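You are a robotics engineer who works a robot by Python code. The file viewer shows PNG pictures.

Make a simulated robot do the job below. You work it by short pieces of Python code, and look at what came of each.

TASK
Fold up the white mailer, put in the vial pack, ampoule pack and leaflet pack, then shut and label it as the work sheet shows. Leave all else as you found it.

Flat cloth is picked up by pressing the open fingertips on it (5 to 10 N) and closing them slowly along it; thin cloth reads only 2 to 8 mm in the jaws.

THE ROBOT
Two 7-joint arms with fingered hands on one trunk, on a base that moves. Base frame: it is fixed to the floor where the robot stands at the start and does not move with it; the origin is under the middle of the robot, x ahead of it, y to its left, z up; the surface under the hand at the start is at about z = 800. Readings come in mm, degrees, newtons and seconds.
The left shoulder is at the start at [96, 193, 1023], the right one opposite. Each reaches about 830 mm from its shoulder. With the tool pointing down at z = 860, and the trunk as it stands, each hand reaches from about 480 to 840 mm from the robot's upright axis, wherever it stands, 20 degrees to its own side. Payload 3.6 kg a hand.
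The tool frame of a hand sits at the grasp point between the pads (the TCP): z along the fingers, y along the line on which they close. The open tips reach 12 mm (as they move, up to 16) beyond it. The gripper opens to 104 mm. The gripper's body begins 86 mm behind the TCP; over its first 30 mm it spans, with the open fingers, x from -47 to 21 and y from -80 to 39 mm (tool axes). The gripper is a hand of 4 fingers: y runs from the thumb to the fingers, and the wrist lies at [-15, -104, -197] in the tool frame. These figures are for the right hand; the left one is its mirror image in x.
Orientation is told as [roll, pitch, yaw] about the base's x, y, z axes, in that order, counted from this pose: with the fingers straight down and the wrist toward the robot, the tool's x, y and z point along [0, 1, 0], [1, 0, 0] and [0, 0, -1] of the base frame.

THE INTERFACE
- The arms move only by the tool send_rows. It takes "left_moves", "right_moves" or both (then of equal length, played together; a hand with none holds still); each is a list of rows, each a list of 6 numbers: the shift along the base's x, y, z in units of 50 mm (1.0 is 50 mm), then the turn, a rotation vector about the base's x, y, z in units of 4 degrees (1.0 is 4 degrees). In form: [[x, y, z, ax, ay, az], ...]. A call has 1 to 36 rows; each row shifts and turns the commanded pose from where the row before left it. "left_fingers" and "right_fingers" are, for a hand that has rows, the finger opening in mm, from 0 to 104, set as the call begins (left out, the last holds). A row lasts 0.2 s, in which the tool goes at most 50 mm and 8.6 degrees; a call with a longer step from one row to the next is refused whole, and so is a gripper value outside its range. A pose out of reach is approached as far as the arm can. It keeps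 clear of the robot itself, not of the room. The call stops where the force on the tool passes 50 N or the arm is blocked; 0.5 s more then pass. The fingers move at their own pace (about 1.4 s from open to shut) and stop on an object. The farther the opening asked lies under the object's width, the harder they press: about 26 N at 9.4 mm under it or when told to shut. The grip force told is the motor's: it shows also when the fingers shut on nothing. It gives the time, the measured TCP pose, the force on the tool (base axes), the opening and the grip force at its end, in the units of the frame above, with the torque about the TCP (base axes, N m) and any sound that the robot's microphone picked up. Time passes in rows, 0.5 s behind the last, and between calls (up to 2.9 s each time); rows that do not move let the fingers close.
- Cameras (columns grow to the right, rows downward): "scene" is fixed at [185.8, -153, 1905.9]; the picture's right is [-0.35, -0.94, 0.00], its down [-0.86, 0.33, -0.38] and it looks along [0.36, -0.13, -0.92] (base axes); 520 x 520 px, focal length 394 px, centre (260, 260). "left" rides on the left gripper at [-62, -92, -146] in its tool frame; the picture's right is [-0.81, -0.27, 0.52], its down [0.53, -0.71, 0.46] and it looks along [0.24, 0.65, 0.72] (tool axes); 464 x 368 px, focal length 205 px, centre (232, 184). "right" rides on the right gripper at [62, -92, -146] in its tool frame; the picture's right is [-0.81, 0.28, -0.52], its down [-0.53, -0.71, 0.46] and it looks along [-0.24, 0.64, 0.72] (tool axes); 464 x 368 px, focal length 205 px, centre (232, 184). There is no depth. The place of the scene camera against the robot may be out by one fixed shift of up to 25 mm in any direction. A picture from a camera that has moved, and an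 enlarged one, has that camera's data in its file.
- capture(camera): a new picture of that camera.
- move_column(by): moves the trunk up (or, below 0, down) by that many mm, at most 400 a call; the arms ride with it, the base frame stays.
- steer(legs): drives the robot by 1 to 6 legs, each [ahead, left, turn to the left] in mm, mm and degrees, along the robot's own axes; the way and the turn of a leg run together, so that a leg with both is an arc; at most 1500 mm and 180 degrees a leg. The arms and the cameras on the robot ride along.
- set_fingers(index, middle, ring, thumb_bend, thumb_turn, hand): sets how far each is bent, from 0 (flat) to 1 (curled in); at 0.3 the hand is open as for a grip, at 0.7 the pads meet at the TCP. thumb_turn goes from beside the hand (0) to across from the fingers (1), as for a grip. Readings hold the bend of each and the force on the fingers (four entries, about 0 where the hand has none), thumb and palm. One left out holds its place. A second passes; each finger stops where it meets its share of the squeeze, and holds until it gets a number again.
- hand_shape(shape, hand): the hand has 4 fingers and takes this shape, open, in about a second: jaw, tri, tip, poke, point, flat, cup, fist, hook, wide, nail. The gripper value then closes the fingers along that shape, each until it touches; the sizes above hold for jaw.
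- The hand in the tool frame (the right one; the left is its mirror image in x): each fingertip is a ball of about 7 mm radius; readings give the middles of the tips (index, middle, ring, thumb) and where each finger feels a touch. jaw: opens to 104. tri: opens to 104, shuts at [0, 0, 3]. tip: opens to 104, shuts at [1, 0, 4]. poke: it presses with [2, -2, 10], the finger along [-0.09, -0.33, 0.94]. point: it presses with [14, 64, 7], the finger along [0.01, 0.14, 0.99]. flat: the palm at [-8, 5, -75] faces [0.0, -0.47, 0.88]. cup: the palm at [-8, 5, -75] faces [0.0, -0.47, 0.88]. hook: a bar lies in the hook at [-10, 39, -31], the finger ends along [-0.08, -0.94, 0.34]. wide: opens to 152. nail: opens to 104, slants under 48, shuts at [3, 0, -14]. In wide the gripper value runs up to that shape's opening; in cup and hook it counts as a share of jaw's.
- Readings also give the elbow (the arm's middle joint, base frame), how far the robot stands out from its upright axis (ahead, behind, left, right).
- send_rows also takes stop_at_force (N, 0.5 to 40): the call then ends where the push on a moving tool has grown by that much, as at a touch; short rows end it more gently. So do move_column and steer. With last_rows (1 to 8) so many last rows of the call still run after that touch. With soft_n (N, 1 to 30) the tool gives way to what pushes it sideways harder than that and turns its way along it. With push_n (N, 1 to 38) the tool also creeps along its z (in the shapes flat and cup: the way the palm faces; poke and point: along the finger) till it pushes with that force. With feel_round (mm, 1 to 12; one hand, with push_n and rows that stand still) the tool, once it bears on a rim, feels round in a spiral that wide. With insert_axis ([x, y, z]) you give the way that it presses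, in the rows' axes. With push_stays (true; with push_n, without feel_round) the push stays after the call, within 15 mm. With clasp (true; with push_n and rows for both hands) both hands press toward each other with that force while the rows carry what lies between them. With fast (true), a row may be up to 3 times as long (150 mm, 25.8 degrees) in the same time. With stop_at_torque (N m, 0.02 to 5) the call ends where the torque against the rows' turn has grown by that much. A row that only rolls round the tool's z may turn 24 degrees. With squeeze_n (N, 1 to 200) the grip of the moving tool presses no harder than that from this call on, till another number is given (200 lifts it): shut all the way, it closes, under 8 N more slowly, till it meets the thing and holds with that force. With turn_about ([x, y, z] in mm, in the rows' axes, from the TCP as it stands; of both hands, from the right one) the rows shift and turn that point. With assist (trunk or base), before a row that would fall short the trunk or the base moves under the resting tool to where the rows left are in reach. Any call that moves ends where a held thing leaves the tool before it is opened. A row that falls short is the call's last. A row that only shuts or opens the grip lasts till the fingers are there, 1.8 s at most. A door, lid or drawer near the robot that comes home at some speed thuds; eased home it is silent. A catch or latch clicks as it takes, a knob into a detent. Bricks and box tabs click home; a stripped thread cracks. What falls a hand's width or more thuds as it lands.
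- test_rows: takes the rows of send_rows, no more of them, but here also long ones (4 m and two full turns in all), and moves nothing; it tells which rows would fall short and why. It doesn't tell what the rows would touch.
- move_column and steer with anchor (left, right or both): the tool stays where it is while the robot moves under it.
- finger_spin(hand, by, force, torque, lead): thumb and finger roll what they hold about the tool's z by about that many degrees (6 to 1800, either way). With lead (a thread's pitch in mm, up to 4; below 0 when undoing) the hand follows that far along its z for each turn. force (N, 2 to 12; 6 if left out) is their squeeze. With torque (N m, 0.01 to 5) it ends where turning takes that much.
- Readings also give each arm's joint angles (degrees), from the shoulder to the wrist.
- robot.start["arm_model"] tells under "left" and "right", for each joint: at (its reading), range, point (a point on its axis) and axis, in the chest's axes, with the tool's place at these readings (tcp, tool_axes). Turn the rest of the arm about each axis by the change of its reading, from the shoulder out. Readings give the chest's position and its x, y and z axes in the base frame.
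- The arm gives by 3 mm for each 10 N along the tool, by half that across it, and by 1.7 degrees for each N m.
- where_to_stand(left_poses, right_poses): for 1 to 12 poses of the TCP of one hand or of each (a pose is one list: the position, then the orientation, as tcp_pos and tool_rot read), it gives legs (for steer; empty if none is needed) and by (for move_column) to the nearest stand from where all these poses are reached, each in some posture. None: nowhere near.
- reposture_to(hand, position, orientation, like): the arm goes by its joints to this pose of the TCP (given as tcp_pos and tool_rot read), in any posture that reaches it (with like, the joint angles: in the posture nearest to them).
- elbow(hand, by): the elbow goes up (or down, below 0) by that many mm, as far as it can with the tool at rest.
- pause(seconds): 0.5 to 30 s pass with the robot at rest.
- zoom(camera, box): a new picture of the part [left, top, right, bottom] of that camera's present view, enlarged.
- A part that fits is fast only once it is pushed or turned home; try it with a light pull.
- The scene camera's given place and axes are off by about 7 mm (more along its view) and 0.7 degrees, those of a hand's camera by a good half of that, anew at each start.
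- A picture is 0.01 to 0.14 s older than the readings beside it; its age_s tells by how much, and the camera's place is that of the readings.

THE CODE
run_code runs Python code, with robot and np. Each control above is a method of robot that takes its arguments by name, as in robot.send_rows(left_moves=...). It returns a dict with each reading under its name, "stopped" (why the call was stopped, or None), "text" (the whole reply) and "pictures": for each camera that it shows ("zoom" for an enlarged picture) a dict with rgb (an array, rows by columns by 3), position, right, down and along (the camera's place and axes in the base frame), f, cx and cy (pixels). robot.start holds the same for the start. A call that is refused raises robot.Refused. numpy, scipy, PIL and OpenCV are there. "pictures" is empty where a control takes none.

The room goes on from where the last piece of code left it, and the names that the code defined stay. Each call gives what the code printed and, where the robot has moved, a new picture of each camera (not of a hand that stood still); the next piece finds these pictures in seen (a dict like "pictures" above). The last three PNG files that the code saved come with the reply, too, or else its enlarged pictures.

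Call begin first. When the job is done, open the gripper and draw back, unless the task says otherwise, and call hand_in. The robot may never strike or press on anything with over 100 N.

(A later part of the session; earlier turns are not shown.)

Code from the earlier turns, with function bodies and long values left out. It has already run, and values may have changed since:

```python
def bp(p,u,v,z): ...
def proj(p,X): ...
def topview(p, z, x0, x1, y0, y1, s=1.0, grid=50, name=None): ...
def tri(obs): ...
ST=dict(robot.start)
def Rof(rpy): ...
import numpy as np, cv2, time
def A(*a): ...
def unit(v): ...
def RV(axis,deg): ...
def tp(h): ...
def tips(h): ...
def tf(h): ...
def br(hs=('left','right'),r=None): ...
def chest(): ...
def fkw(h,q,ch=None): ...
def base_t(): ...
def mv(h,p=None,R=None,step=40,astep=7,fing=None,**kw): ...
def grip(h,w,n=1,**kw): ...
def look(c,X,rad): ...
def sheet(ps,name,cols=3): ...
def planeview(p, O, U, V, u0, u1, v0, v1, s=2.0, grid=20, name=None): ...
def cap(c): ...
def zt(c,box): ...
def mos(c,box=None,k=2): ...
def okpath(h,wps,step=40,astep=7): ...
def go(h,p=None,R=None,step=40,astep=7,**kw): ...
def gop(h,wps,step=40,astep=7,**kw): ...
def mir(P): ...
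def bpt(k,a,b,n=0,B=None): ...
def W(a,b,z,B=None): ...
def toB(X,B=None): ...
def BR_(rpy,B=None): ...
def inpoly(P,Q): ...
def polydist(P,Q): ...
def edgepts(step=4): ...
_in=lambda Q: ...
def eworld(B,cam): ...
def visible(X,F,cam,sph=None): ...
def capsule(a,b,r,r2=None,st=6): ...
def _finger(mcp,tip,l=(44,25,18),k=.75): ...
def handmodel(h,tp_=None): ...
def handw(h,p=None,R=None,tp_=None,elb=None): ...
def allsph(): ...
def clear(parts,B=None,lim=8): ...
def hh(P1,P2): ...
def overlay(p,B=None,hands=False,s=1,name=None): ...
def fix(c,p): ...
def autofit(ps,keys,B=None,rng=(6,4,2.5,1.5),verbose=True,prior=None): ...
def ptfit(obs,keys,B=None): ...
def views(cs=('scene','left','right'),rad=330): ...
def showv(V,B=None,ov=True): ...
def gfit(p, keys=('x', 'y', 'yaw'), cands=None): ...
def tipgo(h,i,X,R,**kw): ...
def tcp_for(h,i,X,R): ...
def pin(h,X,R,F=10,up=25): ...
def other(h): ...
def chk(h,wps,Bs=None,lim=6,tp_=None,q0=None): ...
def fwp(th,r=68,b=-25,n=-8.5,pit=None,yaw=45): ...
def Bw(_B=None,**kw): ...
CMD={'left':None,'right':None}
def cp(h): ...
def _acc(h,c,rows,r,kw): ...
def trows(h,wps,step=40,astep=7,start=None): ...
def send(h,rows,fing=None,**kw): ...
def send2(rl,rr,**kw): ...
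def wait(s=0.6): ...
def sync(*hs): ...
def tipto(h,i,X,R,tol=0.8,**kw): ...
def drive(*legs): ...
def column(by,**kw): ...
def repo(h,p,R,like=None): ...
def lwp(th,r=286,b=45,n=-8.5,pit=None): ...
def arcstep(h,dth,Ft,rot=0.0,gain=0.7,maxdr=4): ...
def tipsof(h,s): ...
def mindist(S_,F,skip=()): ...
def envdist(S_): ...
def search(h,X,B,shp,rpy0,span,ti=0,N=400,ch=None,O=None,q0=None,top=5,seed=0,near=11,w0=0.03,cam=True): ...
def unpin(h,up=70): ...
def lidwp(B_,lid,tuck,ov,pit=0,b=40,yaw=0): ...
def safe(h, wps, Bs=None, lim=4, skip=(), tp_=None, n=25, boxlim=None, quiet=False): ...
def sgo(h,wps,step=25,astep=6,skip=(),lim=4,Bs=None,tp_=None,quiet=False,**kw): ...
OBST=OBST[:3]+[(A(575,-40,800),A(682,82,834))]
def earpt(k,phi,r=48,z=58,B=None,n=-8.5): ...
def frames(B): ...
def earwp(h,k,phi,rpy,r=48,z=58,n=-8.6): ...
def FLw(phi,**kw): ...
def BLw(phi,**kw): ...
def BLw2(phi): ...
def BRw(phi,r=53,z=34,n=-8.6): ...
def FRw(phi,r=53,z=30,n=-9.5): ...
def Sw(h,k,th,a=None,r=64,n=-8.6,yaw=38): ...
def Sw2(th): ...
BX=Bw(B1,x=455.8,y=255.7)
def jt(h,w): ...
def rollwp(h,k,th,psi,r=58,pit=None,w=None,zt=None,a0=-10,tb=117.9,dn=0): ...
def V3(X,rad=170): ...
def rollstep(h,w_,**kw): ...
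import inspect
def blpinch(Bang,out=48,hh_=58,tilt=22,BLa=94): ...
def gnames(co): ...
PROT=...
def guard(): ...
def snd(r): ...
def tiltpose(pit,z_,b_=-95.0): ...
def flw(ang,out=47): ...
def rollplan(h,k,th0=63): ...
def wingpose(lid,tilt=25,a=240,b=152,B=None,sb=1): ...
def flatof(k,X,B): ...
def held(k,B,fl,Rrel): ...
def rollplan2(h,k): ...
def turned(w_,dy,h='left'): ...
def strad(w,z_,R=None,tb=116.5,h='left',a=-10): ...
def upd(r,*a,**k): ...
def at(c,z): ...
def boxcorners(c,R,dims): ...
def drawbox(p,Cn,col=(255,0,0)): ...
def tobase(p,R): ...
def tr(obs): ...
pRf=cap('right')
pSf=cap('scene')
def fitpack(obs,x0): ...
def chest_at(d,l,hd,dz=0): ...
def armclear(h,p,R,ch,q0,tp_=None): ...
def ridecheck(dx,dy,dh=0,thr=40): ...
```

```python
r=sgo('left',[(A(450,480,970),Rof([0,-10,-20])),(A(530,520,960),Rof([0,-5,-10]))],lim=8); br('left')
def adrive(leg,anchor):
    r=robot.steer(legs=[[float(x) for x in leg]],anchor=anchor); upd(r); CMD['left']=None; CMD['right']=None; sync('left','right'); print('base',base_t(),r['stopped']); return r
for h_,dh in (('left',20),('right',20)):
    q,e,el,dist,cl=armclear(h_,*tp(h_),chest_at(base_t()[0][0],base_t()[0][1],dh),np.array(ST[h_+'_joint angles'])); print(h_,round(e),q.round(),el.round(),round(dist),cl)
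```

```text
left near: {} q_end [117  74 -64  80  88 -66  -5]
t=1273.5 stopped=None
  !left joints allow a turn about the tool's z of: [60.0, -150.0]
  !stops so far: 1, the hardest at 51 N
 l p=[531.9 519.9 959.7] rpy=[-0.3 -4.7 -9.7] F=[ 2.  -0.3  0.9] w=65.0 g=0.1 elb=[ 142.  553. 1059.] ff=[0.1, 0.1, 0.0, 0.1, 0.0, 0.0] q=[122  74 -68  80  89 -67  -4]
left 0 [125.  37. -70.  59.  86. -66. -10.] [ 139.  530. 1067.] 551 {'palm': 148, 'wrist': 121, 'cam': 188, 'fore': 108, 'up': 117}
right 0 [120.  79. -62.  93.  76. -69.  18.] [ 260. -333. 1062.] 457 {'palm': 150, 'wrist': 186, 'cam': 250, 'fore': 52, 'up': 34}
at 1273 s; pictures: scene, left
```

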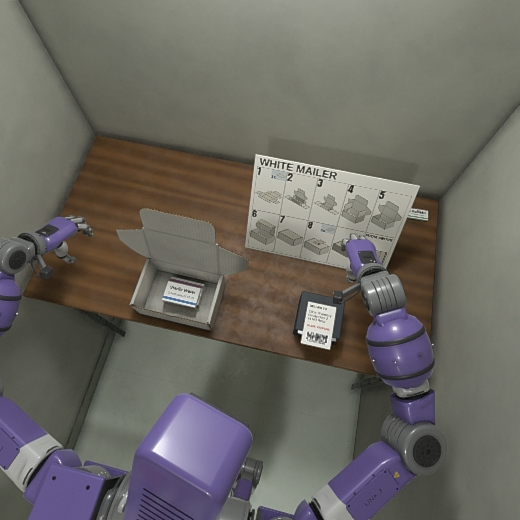

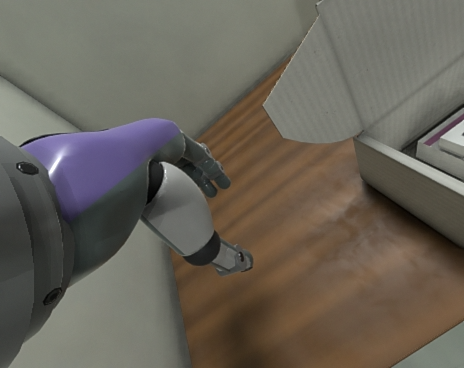

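```python
r=adrive([0,0,20.5],'both'); br('left'); br('right')
c0,Rc0=chest(); b0,hd0=base_t()
for st_ in ((145,35),(150,45),(155,55)):
    chF=chest_at(*st_,20); q=np.array(ST['right_joint angles']); print(st_)
    for P_,pit,yw in (((850,-290,1130),-10,0),((880,-340,1080),-10,-2),((905,-368,1000),-8,-2),((920,-373,900),-5,-2),((925,-373,812),-4,-2)):
        q,e,el,dist,cl=armclear('right',A(*P_),Rof([0,pit,yw]),chF,q,jt('right',55)); print(P_,round(e),round(dist),q.round().astype(int),el.round(),cl)
```

```text
base (array([-65.5,  70.9]), 19.8) None
t=1277.7 stopped=None
  !stops so far: 1, the hardest at 51 N
 l p=[534.7 519.1 960.4] rpy=[ -0.2  -4.9 -10.1] F=[-0.   0.2  0.5] w=65.0 g=0.1 elb=[ 142.  531. 1059.] ff=[0.1, 0.0, 0.0, 0.0, 0.0, 0.0] q=[123  37 -66  61  84 -68  -9]
t=1277.7 stopped=None
  !stops so far: 1, the hardest at 51 N
 r p=[ 625.6 -163.6 1000.2] rpy=[ 0.  -9.9 15. ] F=[ 0.8 -0.3  0.1] w=60.6 g=0.1 elb=[ 260. -337. 1065.] ff=[0.1, 0.0, 0.1, 0.1, 0.0, 0.0] q=[118  80 -60  95  76 -69  19]
(145, 35)
(850, -290, 1130) 0 521 [137  69 -53  71  63 -91  12] [ 511. -339. 1101.] {'palm': 107, 'wrist': 92, 'cam': 157, 'fore': 46, 'up': 28}
(880, -340, 1080) 0 542 [131  71 -54  63  64 -81   6] [ 507. -345. 1087.] {'palm': 59, 'wrist': 47, 'cam': 111, 'fore': 27, 'up': 22}
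(905, -368, 1000) 0 559 [122  72 -55  55  69 -70   1] [ 510. -345. 1067.] {'palm': 31, 'wrist': 19, 'cam': 49, 'fore': 8, 'up': 22}
(920, -373, 900) 0 570 [111  70 -57  49  75 -59  -2] [ 517. -337. 1040.] {'palm': 26, 'wrist': 13, 'cam': -19, 'fore': 7, 'up': 30}
(925, -373, 812) 0 579 [101  67 -58  43  80 -49  -5] [ 523. -327. 1011.] {'palm': 26, 'wrist': 13, 'cam': 11, 'fore': 11, 'up': 40}
(150, 45)
(850, -290, 1130) 0 521 [137  71 -53  72  64 -91  11] [ 512. -334. 1100.] {'palm': 107, 'wrist': 92, 'cam': 157, 'fore': 51, 'up': 33}
(880, -340, 1080) 0 543 [131  72 -53  63  65 -81   5] [ 508. -339. 1087.] {'palm': 59, 'wrist': 47, 'cam': 111, 'fore': 29, 'up': 28}
(905, -368, 1000) 0 560 [122  73 -55  55  70 -70  -1] [ 510. -338. 1067.] {'palm': 31, 'wrist': 19, 'cam': 49, 'fore': 11, 'up': 29}
(920, -373, 900) 0 571 [110  71 -57  49  76 -59  -3] [ 518. -332. 1041.] {'palm': 26, 'wrist': 13, 'cam': -19, 'fore': 10, 'up': 35}
(925, -373, 812) 0 580 [100  68 -58  43  82 -48  -7] [ 524. -321. 1012.] {'palm': 26, 'wrist': 13, 'cam': 11, 'fore': 11, 'up': 46}
(155, 55)
(850, -290, 1130) 0 521 [137  72 -52  72  64 -91  10] [ 512. -328. 1099.] {'palm': 107, 'wrist': 92, 'cam': 157, 'fore': 57, 'up': 39}
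(880, -340, 1080) 0 543 [131  74 -53  63  65 -81   3] [ 509. -333. 1086.] {'palm': 59, 'wrist': 47, 'cam': 111, 'fore': 31, 'up': 34}
(905, -368, 1000) 0 560 [122  74 -55  54  71 -70  -2] [ 511. -332. 1068.] {'palm': 31, 'wrist': 19, 'cam': 49, 'fore': 13, 'up': 35}
(920, -373, 900) 0 571 [110  72 -57  48  77 -59  -5] [ 519. -325. 1041.] {'palm': 26, 'wrist': 13, 'cam': -19, 'fore': 12, 'up': 42}
(925, -373, 812) 0 580 [100  69 -58  43  83 -48  -8] [ 526. -314. 1013.] {'palm': 26, 'wrist': 13, 'cam': 11, 'fore': 9, 'up': 53}
at 1278 s; pictures: scene, left
```

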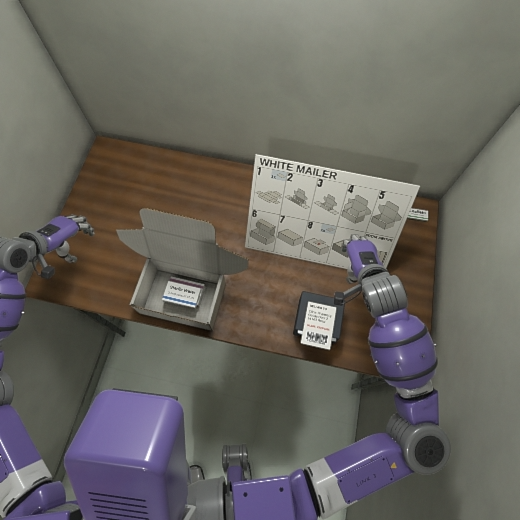

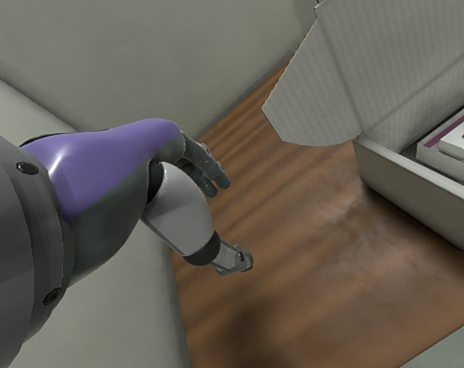

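```python
r=sgo('right',[(A(635,-262,1130),Rof([0,-10,0]))],lim=8); br('right')
ridecheck(215,-26)
q,e,el,dist,cl=armclear('left',*tp('left'),chest_at(150,45,20),np.array(ST['left_joint angles'])); print(round(e),q.round(),el.round(),round(dist),cl)
```

```text
right near: {} q_end [137  70 -53  72  64 -91  11]
t=1279.5 stopped=None
  !right joints allow a turn about the tool's z of: [100.0, -50.0]
  !stops so far: 1, the hardest at 51 N
 r p=[ 633.7 -263.7 1129.3] rpy=[ 0.3 -9.9  0.3] F=[-0.4 -0.9 -0.2] w=60.6 g=0.1 elb=[ 298. -306. 1100.] ff=[0.1, 0.0, 0.0, 0.1, 0.1, 0.0] q=[136  70 -52  71  64 -91  10]
left {}
right {'thumb-env': (34, 1.0), 'up-env': (34, 1.0)}
0 [114.  79. -61. 108.  95. -67.  -1.] [ 145.  568. 1055.] 401 {'palm': 149, 'wrist': 121, 'cam': 188, 'fore': 95, 'up': 79}
at 1279 s; pictures: scene, right
```

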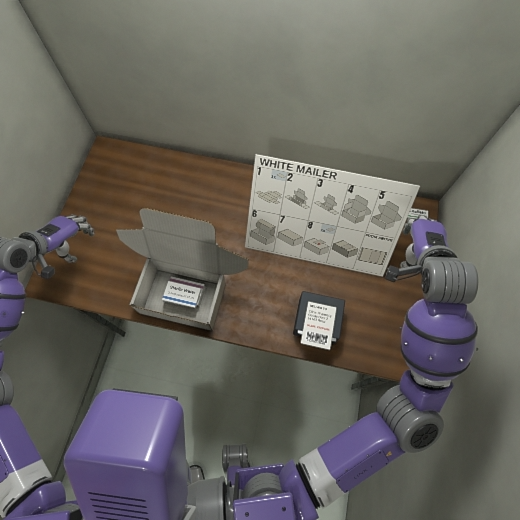

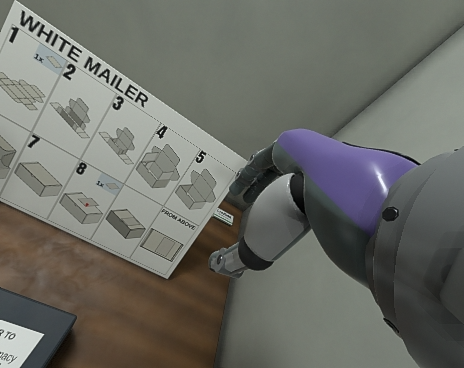

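```python
def goto(d,l,anchor=None,hd=None):
    b_,h_=base_t(); v=RV(A(0,0,1),-h_)@A(d-b_[0],l-b_[1],0); leg=[v[0],v[1],0 if hd is None else hd-h_]
    return adrive(leg,anchor) if anchor else drive(leg)
pA=cap('right')
r=goto(80,55,'left'); br('right'); pB_=cap('right')
r=goto(150,46,'left'); br('right'); br('left'); pC=cap('right')
c0,Rc0=chest(); b0,hd0=base_t()
sheet([pB_,pC,look('right',A(830,-300,1068),80),look('scene',A(830,-300,1068),100)],'s.png',2)
```

```text
base (array([81.5, 54.4]), 19.3) None
t=1283.7 stopped=None
  !stops so far: 1, the hardest at 51 N
 r p=[ 780.1 -283.  1129.6] rpy=[ 0.2 -9.9 -0.1] F=[-0.9  0.6  0. ] w=60.6 g=0.0 elb=[ 442. -325. 1100.] ff=[0.0, 0.0, 0.0, 0.0, 0.0, 0.1] q=[136  70 -52  71  64 -91  11]
base (array([149.9,  43.5]), 19.8) None
t=1286.6 stopped=None
  !stops so far: 1, the hardest at 51 N
 r p=[ 848.3 -289.3 1128.7] rpy=[ 0.2 -9.9 -0.1] F=[-0.3 -0.2  0. ] w=60.6 g=0.1 elb=[ 511. -332. 1102.] ff=[0.0, 0.0, 0.0, 0.0, 0.0, 0.0] q=[136  70 -52  71  64 -91  11]
t=1286.6 stopped=None
  !stops so far: 1, the hardest at 51 N
 l p=[537.6 514.5 959.3] rpy=[ -0.2  -4.8 -10.2] F=[-0.4  0.6  0.2] w=65.0 g=0.0 elb=[ 150.  570. 1052.] ff=[0.0, 0.0, 0.1, 0.1, 0.0, 0.1] q=[113  79 -59 108  94 -67   0]
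at 1287 s; pictures: scene, right, left, s.png
```

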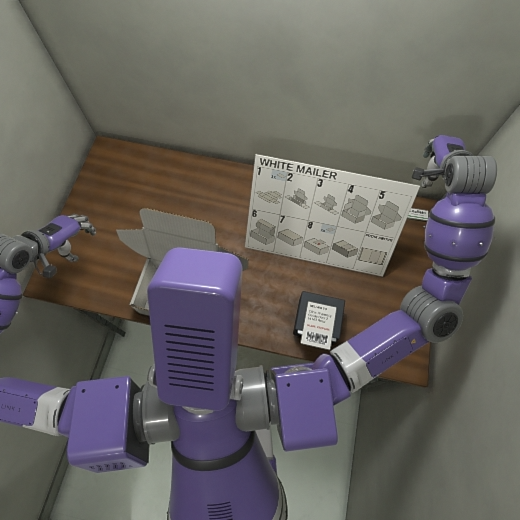

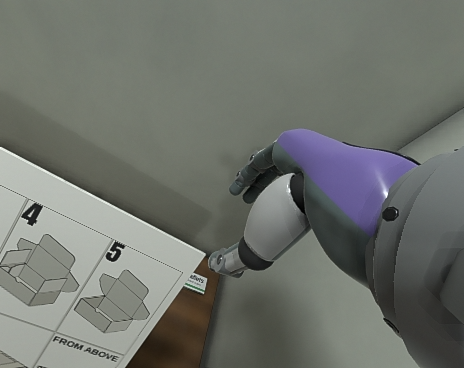

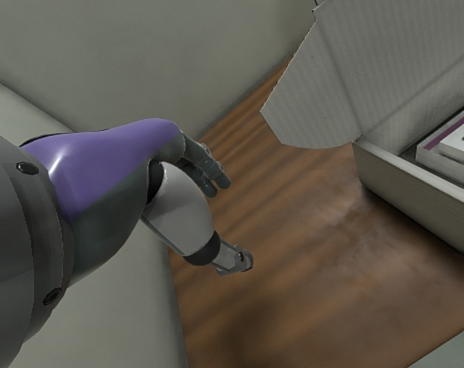

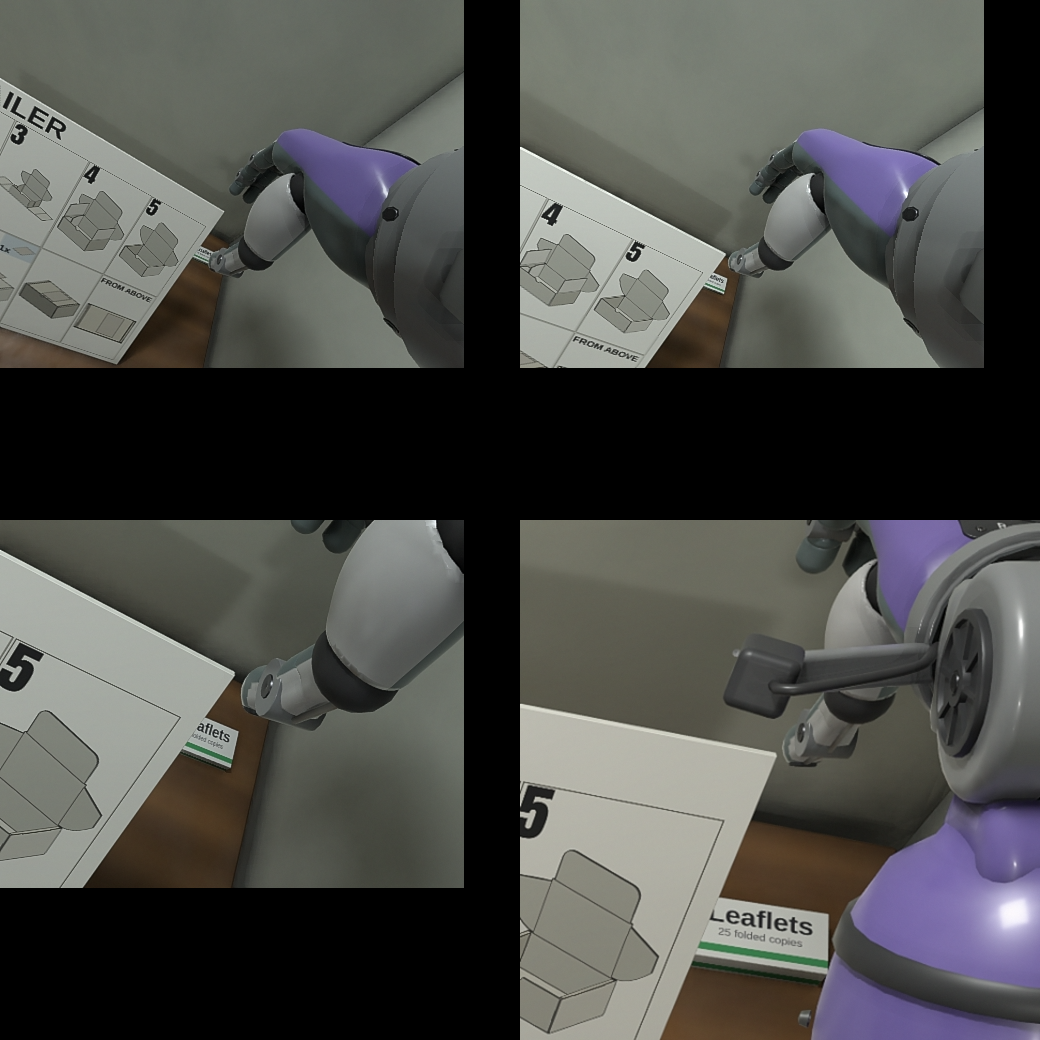

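```python
pZ=look('right',A(830,-300,1068),80); pZS=look('scene',A(830,-300,1068),100)
Xs=tri([(pZ,(235,155)),(pZS,(256,234)),(pB_,(224,210)),(pRf,(214.5,148))]); print(Xs,[np.ravel(proj(p,Xs)).round(1) for p in(pZ,pZS,pB_,pRf)])
# vertical corner line of the room: rays projected on the floor plan
def line2(p,uv):
    X1=bp(p,*uv,700); X2=bp(p,*uv,900); return X1[:2],unit(np.r_[(X2-X1)[:2],0])[:2]
def isect(Ls):
    M_=np.array([[d[1],-d[0]] for o,d in Ls]); v=np.array([d[1]*o[0]-d[0]*o[1] for o,d in Ls]); x=np.linalg.lstsq(M_,v,rcond=None)[0]; return x,M_@x-v
pLv=cap('scene')
print(isect([line2(pC,(463,107)),line2(pB_,(463,74)),line2(pRf,(362,0)),line2(pA,(463,38)),line2(pSf,(519,105))]))
```

```text
[ 843.3 -295.8 1068.4] [array([232.9, 153.7]), array([253. , 232.5]), array([224.5, 210.8]), array([215. , 148.2])]
(array([1010.3, -458.3]), array([  3.9,   1.5,   5.7, -13.2,  -2.2]))
at 1287 s; pictures: 2154_zoom.png, 2156_zoom.png
```

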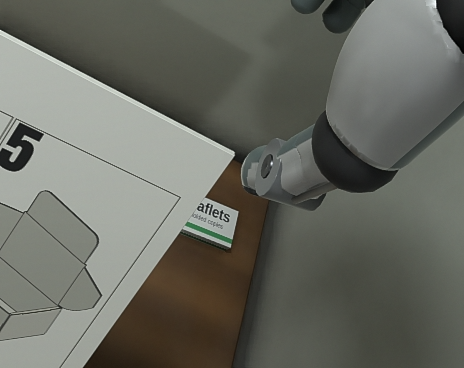

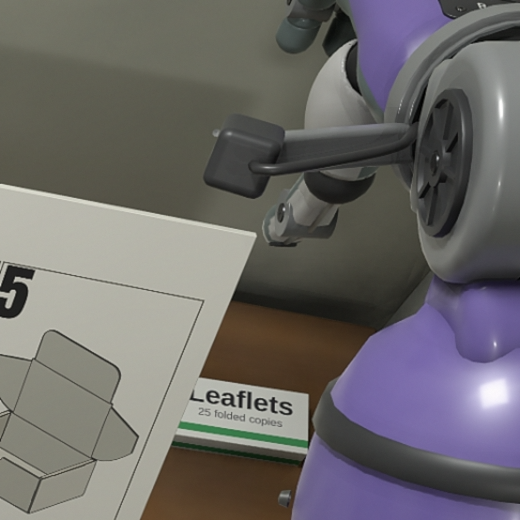

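```python
SHEET=(A(696,122,800),A(697,-300,800),unit(A(146,0,268)),306); PROT['SHEET']=SHEET
grip('right',56,1)
Rq=Rof([0,-4,0]); 
wps=[(A(875,-345,1120),Rof([0,-10,0])),(A(895,-374,1040),Rof([0,-8,0])),(A(912,-379,950),Rof([0,-5,0]))]
print(safe('right',wps+[(A(922,-380,880),Rq),(A(925,-379,835),Rq)],lim=0))
r=gop('right',wps[:1],step=15); br('right')
r=gop('right',wps[1:],step=10,stop_at_force=4); br('right'); print(r['stopped'])
sheet([cap('right'),look('scene',A(800,-380,1080),170)],'s.png',2)
```

```text
right near: {'wrist-env': (2, 3), 'cam-env': (-11, 4), 'fore-env': (2, 3)} q_end [102  66 -51  39  79 -54 -13]
False
t=1288.9 stopped=None
  !right joints allow a turn about the tool's z of: [90.0, -20.0]
  !stops so far: 1, the hardest at 51 N
 r p=[ 875.7 -346.1 1120.1] rpy=[ 0.3 -9.9  0.1] F=[0.1 0.7 0.7] w=55.5 g=0.0 elb=[ 521. -322. 1110.] ff=[0.1, 0.0, 0.0, 0.1, 0.1, 0.1] q=[139  66 -50  54  61 -87  -3]
t=1296.5 stopped=None
  !right joints allow a turn about the tool's z of: [80.0, -10.0]
  !stops so far: 1, the hardest at 51 N
 r p=[ 912.6 -380.5  949.1] rpy=[ 0.1 -5.   0. ] F=[-0.5 -0.1  0.4] w=55.5 g=0.0 elb=[ 521. -327. 1059.] ff=[0.0, 0.1, 0.0, 0.0, 0.1, 0.1] q=[115  69 -49  45  71 -68  -9]
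None
at 1297 s; pictures: scene, right, s.png
```

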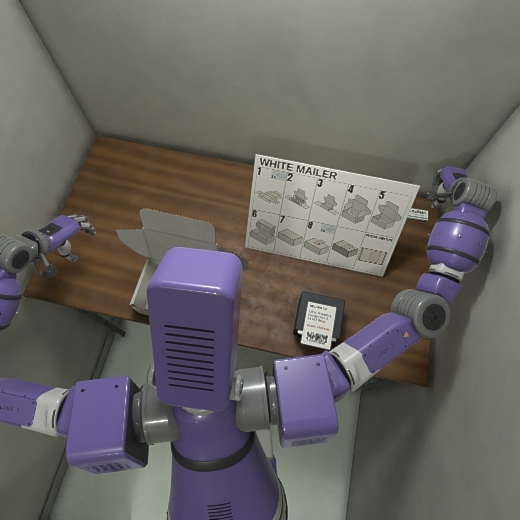

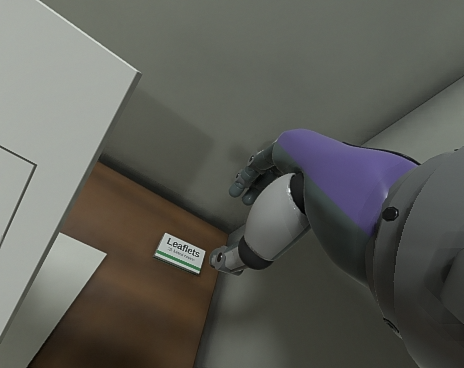

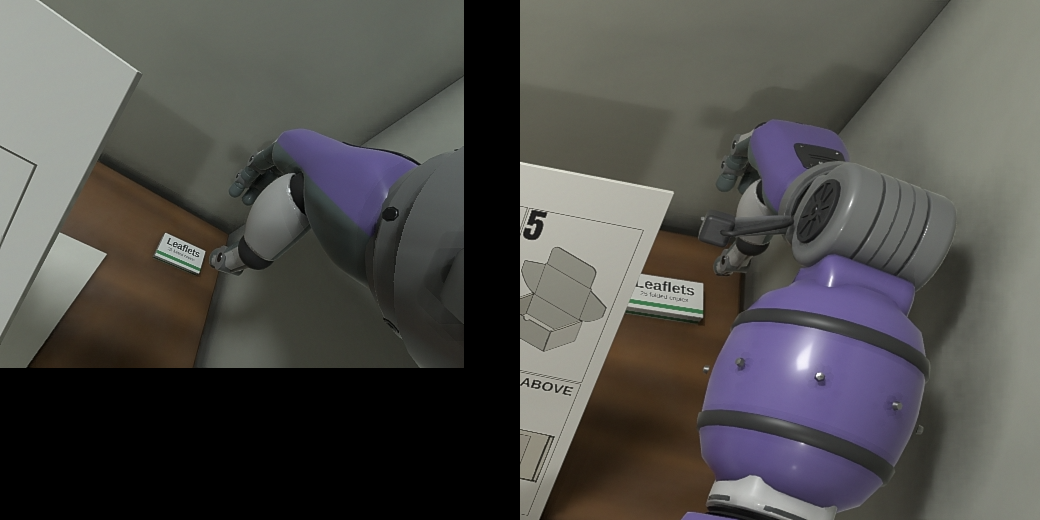

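```python
pR=look('right',A(900,-340,810),110); topview(pR,813.5,840,990,-450,-250,s=3,grid=20,name='t.png')
r=gop('right',[(A(922,-381,880),Rq),(A(925,-380,840),Rq)],step=6,stop_at_force=3); br('right'); print(r['stopped'])
pR=look('right',A(925,-380,810),60); topview(pR,813.5,870,980,-440,-320,s=4,grid=10,name='t2.png'); print(tips('right'))
```

```text
t=1301.3 stopped=None
  !right joints allow a turn about the tool's z of: [70.0, 0.0]
  !stops so far: 1, the hardest at 51 N
 r p=[ 927.4 -381.4  841.5] rpy=[-0.2 -3.9 -0. ] F=[ 0.2 -0.6  0. ] w=55.5 g=0.0 elb=[ 534. -310. 1017.] ff=[0.0, 0.0, 0.0, 0.0, 0.0, 0.0] q=[101  64 -47  37  76 -55 -15]
None
[[ 962.5 -375.4  840.5]
 [ 962.5 -392.5  839.7]
 [ 963.5 -409.9  842.7]
 [ 891.7 -381.7  835.8]]
at 1301 s; pictures: scene, right, t.png, t2.png
```

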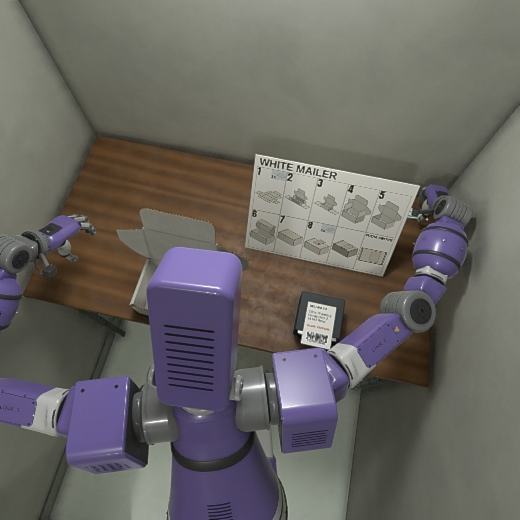

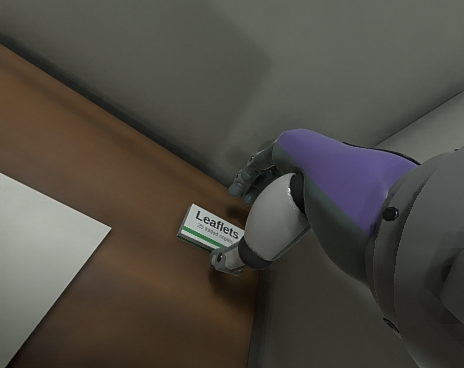

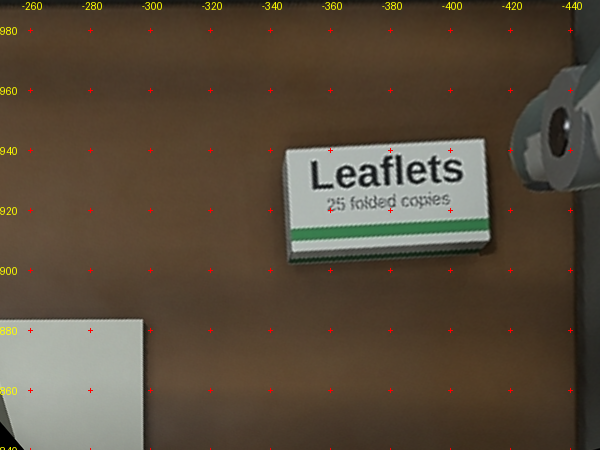

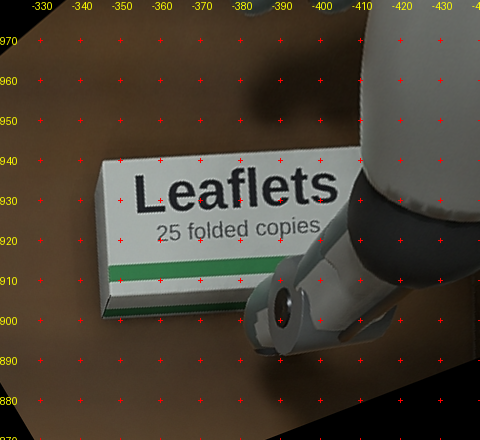

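```python
Rq=Rof([0,-2.5,2.5]); sync('right')
r=go('right',A(925,-376,824),Rq,step=6,stop_at_force=3); print(r['stopped'],tp('right')[0])
r=go('right',A(925,-376,812.3),Rq,step=3,stop_at_force=3); print(r['stopped'],tp('right')[0],tips('right').round())
r=grip('right',15,2,squeeze_n=8); br('right'); sync('right'); pg,Rg=tp('right')
flL=Rg.T@(A(925,-379,806.4)-pg); RL_=Rg.T@RV(A(0,0,1),3.2); print(flL)
r=go('right',A(925,-381,842),Rof([0,-4,0]),step=6,stop_at_force=4); br('right'); print(r['stopped'])
p_,R_=tp('right'); Cn=boxcorners(p_+R_@flL,R_@RL_,A(34,66,14.2))
sheet([drawbox(look('right',p_,60),Cn),drawbox(look('scene',p_,80),Cn)],'s.png',2)
```

```text
None [ 923.  -376.   823.4]
stopped in row 4 (right hand): the force on the tool changed by as much as was asked; the commanded pose now lies on the row's line, as far along as the tool got [ 922.3 -375.5  814.1] [[ 957. -368.  812.]
 [ 958. -385.  811.]
 [ 960. -403.  814.]
 [ 887. -377.  809.]]
t=1306.3 stopped=None
  !right joints allow a turn about the tool's z of: [70.0, 0.0]
  !stops so far: 1, the hardest at 51 N
 r p=[ 922.4 -375.7  813.9] rpy=[ 0.4 -2.6  2.3] F=[ 0.4 -0.4  0.3] w=28.9 g=7.9 elb=[ 534. -304. 1010.] ff=[4.6, 2.6, 0.9, 0.1, 8.3, 0.0] q=[ 99  62 -46  34  79 -54 -20]
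[-3.4  2.1  7.7]
t=1308.6 stopped=None
  !right joints allow a turn about the tool's z of: [70.0, -10.0]
  !stops so far: 1, the hardest at 51 N
 r p=[ 923.6 -381.   842.4] rpy=[-0.2 -3.8  0.3] F=[-0.6 -0.2 -0.6] w=29.4 g=7.9 elb=[ 533. -314. 1018.] ff=[4.4, 2.4, 1.2, 0.0, 8.1, 0.1] q=[101  64 -46  38  76 -56 -15]
None
at 1309 s; pictures: scene, right, s.png
```

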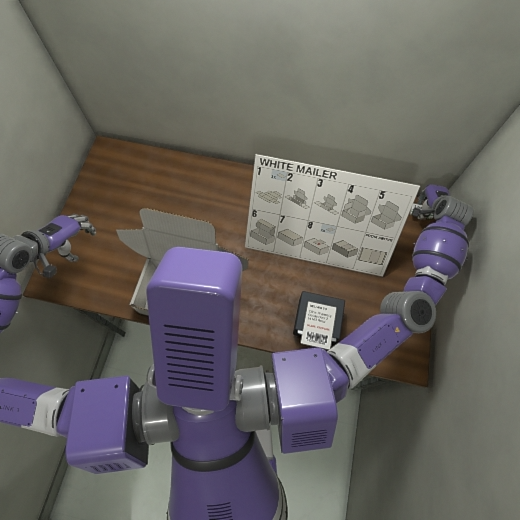

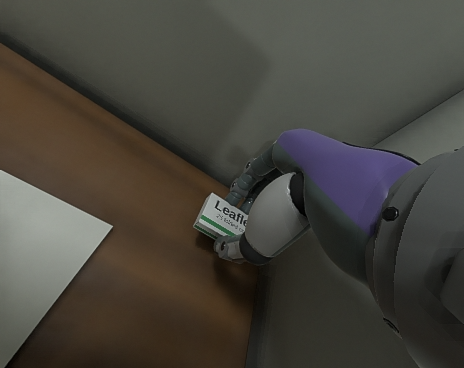

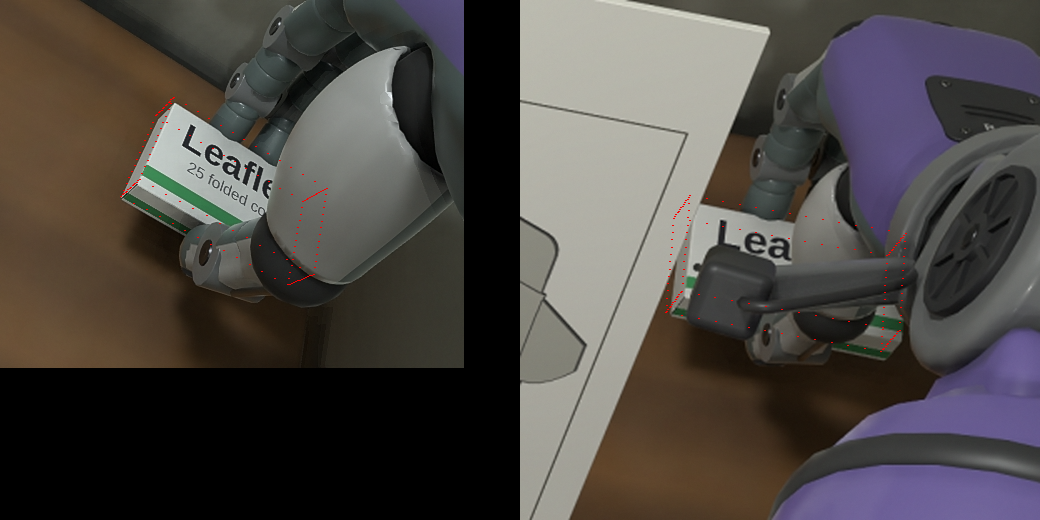

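```python
wps=[(A(922,-381,880),Rof([0,-4,0])),(A(912,-380,950),Rof([0,-5,0])),(A(895,-374,1040),Rof([0,-8,0])),(A(875,-345,1120),Rof([0,-10,0]))]
r=gop('right',wps[:2],step=6,stop_at_force=3); print(r['stopped']); assert not r['stopped']
r=gop('right',wps[2:],step=10,stop_at_force=4); print(r['stopped']); assert not r['stopped']
r=sgo('right',[(A(850,-290,1135),Rof([0,-10,0]))],lim=5,step=15); br('right')
ridecheck(-215,28)
sheet([look('scene',A(780,-100,930),330),look('right',tp('right')[0],60)],'s.png',2)
```

```text
None
None
right near: {} q_end [130  68 -41  71  59 -94   9]
t=1322.5 stopped=None
  !right joints allow a turn about the tool's z of: [100.0, -50.0]
  !stops so far: 1, the hardest at 51 N
 r p=[ 849.8 -291.7 1132.2] rpy=[-0.2 -9.9  0.2] F=[-0.7 -0.1  0.1] w=28.9 g=7.3 elb=[ 523. -323. 1090.] ff=[4.4, 3.0, 0.6, 0.0, 8.0, 0.0] q=[128  67 -38  71  57 -95   8]
left {}
right {}
at 1323 s; pictures: scene, right, s.png
```

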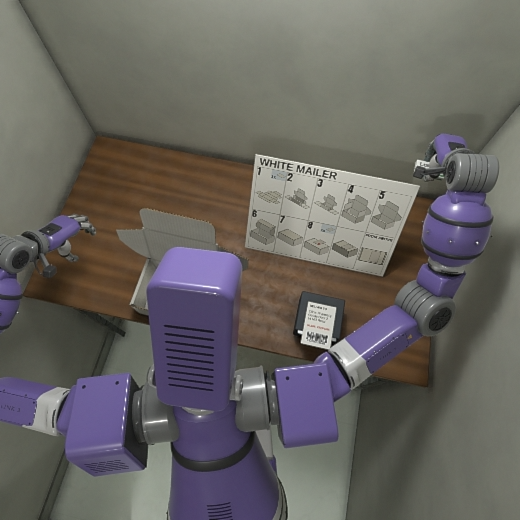

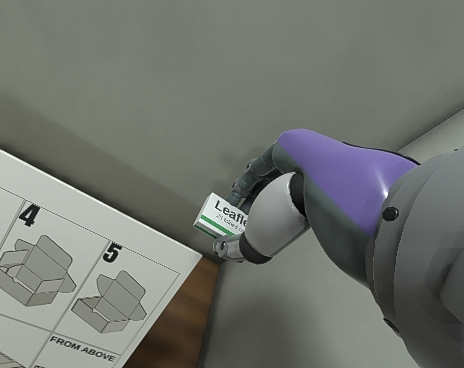

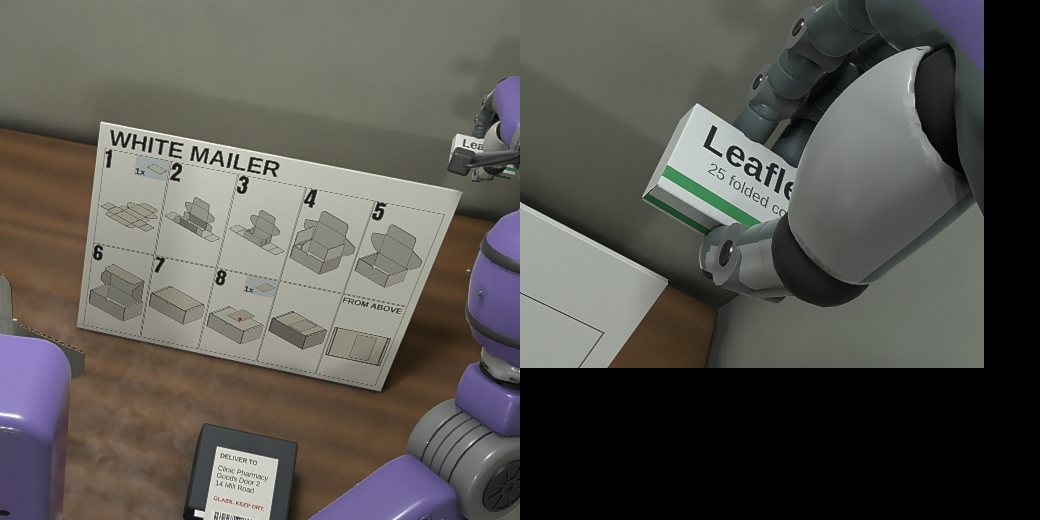

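```python
r=goto(-60,75,'left'); br('right')
r=sgo('right',[(A(600,-130,1020),Rof([0,-5,20]))],lim=8,step=25); br('right')
r=adrive([0,0,-base_t()[1]],'both'); br('right'); br('left')
r=goto(-75,135,'both'); br('right'); br('left')
V=V3(W(0,0,60),200)
B2=autofit(V,['x','y','yaw','lid','B'],BX,rng=(6,4,2.5,1.5)); BX.update({k:B2[k] for k in ['x','y','yaw','lid','B']})
topview(look('scene',W(0,0,30),140),851.3,410,570,140,380,s=2.5,grid=20,name='t.png')
```

```text
base (array([-59.4,  72.9]), 19.1) None
t=1328.1 stopped=None
  !stops so far: 1, the hardest at 51 N
 r p=[ 635.  -272.6 1132.8] rpy=[-0.1 -9.8 -0.6] F=[-0.4  0.2  0.2] w=27.6 g=8.0 elb=[ 306. -294. 1094.] ff=[4.1, 2.7, 0.8, 0.0, 7.6, 0.0] q=[128  67 -38  71  57 -95   8]
right near: {} q_end [108  73 -42  97  75 -83  17]
t=1330.3 stopped=None
  !right joints allow a turn about the tool's z of: [140.0, -80.0]
  !stops so far: 1, the hardest at 51 N
 r p=[ 600.5 -130.  1017.6] rpy=[-0.4 -5.1 19.9] F=[ 0.8 -0.2  0.1] w=28.3 g=8.1 elb=[ 293. -316. 1036.] ff=[4.9, 2.8, 0.6, 0.0, 8.2, 0.1] q=[105  71 -36  96  73 -86  16]
base (array([-59.3,  75.1]), 0.20000000000000284) None
t=1334.2 stopped=None
  !stops so far: 1, the hardest at 51 N
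 r p=[ 602.  -126.1 1015.9] rpy=[-0.3 -5.3 20.3] F=[0.3 0.3 0.5] w=27.5 g=8.2 elb=[ 286. -296. 1039.] ff=[4.8, 2.4, 0.8, 0.0, 8.2, 0.0] q=[116  39 -46  82  65 -86  12]
t=1334.2 stopped=None
  !stops so far: 1, the hardest at 51 N
 l p=[537.5 509.8 960. ] rpy=[ -0.2  -4.8 -10.9] F=[ 0.1 -0.1 -0.6] w=65.0 g=0.1 elb=[ 155.  556. 1037.] ff=[0.0, 0.0, 0.0, 0.1, 0.0, 0.0] q=[110  70 -51  82  83 -71  -3]
base (array([-77. , 133.7]), 0.20000000000000284) None
t=1337.1 stopped=None
  !stops so far: 1, the hardest at 51 N
 r p=[ 602.1 -126.5 1017.1] rpy=[-0.3 -5.3 20.4] F=[-0.6 -0.4 -0.4] w=27.6 g=7.5 elb=[ 262. -247. 1042.] ff=[4.9, 2.4, 1.2, 0.1, 8.6, 0.1] q=[117  42 -44  74  67 -84   2]
t=1337.1 stopped=None
  !stops so far: 1, the hardest at 51 N
 l p=[537.1 509.  959.8] rpy=[ -0.1  -4.9 -10.8] F=[-0.9 -0.1 -0.1] w=65.0 g=0.0 elb=[ 163.  602. 1033.] ff=[0.1, 0.1, 0.0, 0.0, 0.1, 0.0] q=[110  65 -52  87  77 -72   7]
fit {'x': 493.4, 'y': 256.8, 'yaw': -0.2, 'lid': -13.4, 'B': 89.9} n 457 med 0.35
at 1337 s; pictures: scene, right, left, t.png
```

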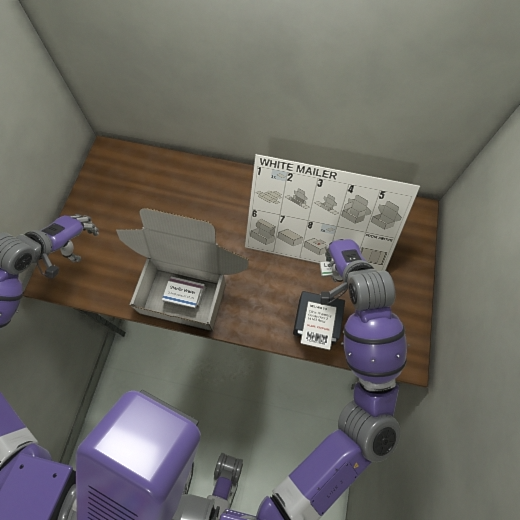

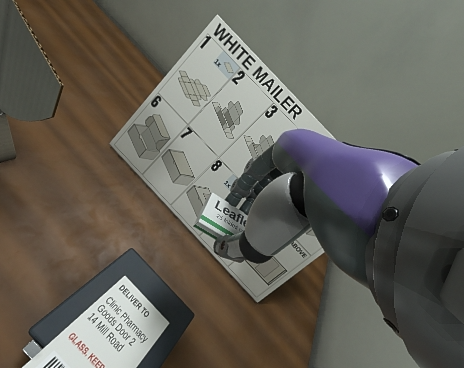

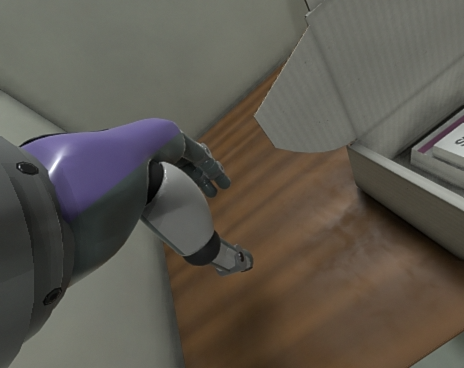

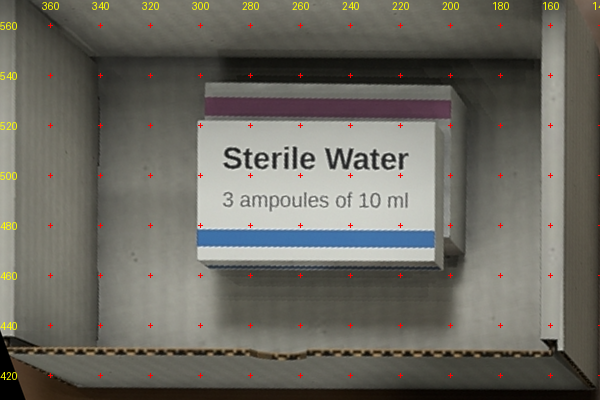

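```python
Rq=Rof([0,-2.5,0]); tgtL=A(502,254,851.3+7.1)
pT=tgtL-Rq@flL; print(pT,toB(pT))
wps=[(A(520,-20,960),Rof([0,-2.5,10])),(A(490,140,945),Rq),(pT+A(-5,0,55),Rq)]
r=sgo('right',wps,lim=6,step=25); br('right')
chk('right',[(pT,Rq)],lim=15,tp_=jt('right',42))
p_,R_=tp('right'); Cn=boxcorners(p_+R_@flL,R_@RL_,A(34,66,14.2)); Ca=boxcorners(A(494,253.7,843.3),np.eye(3),A(55.5,95,16))
sheet([drawbox(drawbox(v,Cn),Ca,(255,255,0)) for v in(look('right',p_-A(0,0,25),90),look('scene',p_,110),look('left',p_,110))],'s.png',3)
```

```text
[499.5 257.4 866. ] [ 6.1  0.7 64.1]
right near: {} q_end [125   2 -80  86  50 -94  80]
t=1341.2 stopped=None
  !right joints allow a turn about the tool's z of: [60.0, -120.0]
  !stops so far: 1, the hardest at 51 N
 r p=[493.1 254.6 920.8] rpy=[-0.1 -2.3  0.1] F=[-0.6 -0.2  0.2] w=27.6 g=7.3 elb=[ 326.  -34. 1038.] ff=[4.8, 2.7, 0.9, 0.0, 8.4, 0.0] q=[120   1 -74  86  45 -99  76]
0 err0 [116   2 -79  86  41 -93  79] elb [ 324.  -37. 1015.] {'index-B': 9.3, 'index-lid': 9.1, 'middle-B': 12.9, 'middle-lid': 12.7, 'ring-B': 11.9, 'ring-lid': 11.9} (138, 'cam', 'cam')
at 1341 s; pictures: scene, right, s.png
```

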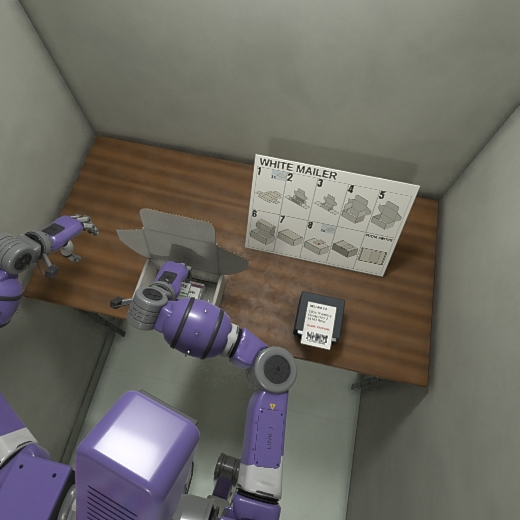

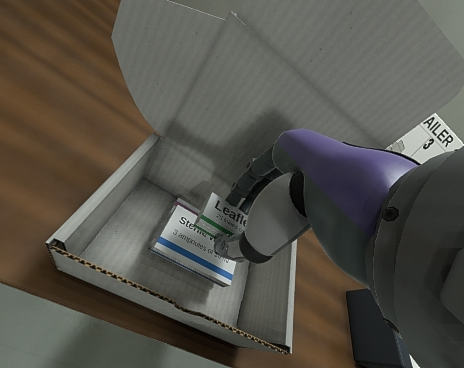

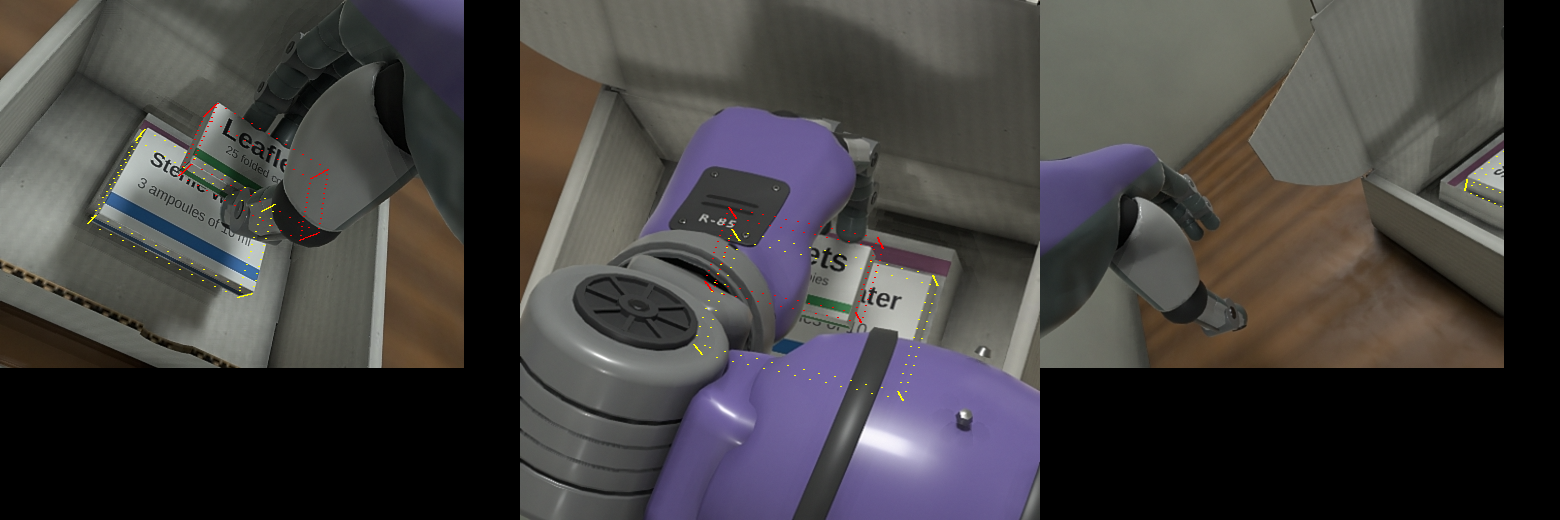

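```python
pT=pT+A(2,0,0)
r=go('right',pT+A(0,0,12),Rq,step=12,stop_at_force=4); print(r['stopped'])
r=mv('right',pT+A(0,0,-5),Rq,step=2,stop_at_force=2.5); print(r['stopped'],tp('right')[0],tf('right'))
r=grip('right',46,2); sync('right'); p_,R_=tp('right')
r=go('right',p_+A(0,0,25),R_,step=6,stop_at_force=4); print(r['stopped'])
r=go('right',p_+A(-10,0,70),R_,step=15)
r=sgo('right',[(A(470,60,960),Rof([0,0,45]))],lim=5,step=25); grip('right',60,1,squeeze_n=200)
topview(look('scene',W(0,0,30),140),865.5,410,570,140,380,s=2.5,grid=20,name='t.png')
sheet([look('left',W(0,0,40),110),look('right',W(0,0,40),110)],'s.png',2)
```

```text
None
stopped in row 9 (right hand): the force on the tool changed by as much as was asked; the commanded pose now lies on the row's line, as far along as the tool got [500.9 257.2 865.5] [ 0.1 -0.3  1.1]
None
right near: {} q_end [118  42 -62 106  80 -78  17]
at 1354 s; pictures: scene, right, t.png, s.png
```

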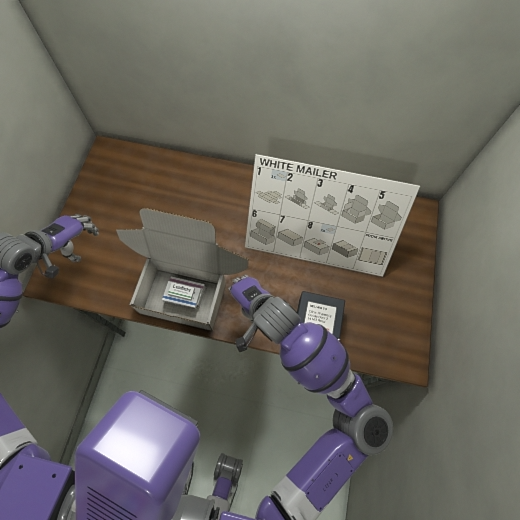

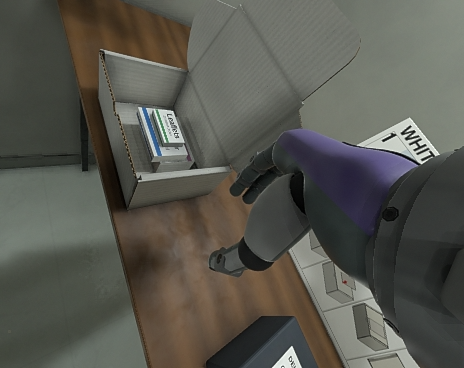

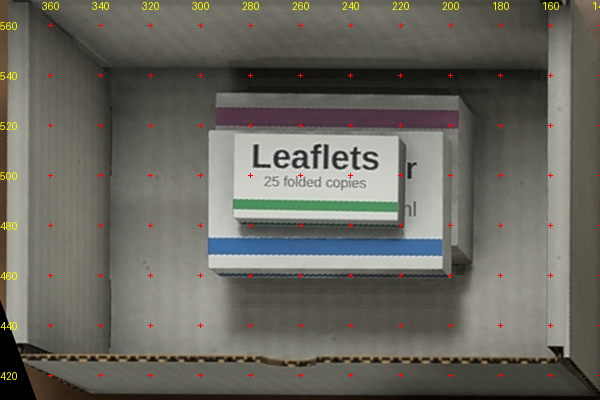

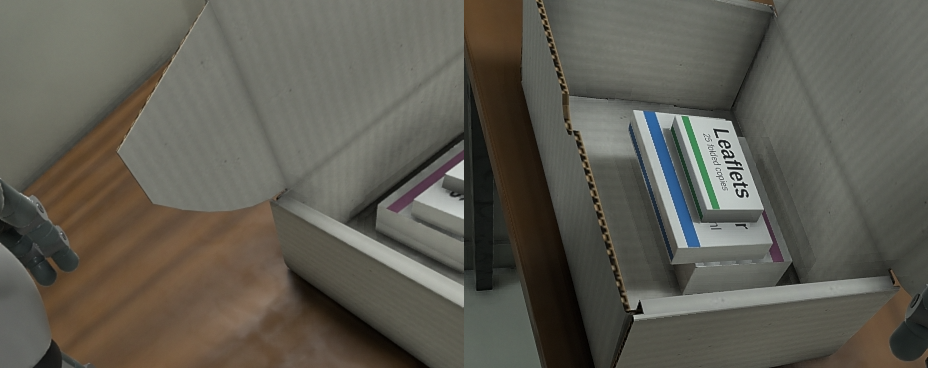

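```python
OBST[:]=OBST[:2]+[(A(466,203,801),A(539,303,866))]
O_=A(696,122,800); U_=unit(A(697,-300,800)-O_); V_=unit(A(146,0,268))
pm=mos('scene',[245,195,405,280],2)
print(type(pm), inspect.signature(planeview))
pz=zt('scene',[245,205,325,270]); pz2=zt('scene',[325,215,405,280])
sheet([pz,pz2],'s.png',2)
pz3=zt('scene',[352,238,398,276])
planeview(pz3,O_,U_,V_,325,425,5,125,s=7,grid=1000,name='t.png')
```

```text
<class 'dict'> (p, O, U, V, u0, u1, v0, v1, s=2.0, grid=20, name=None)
at 1354 s; pictures: s.png, t.png
```

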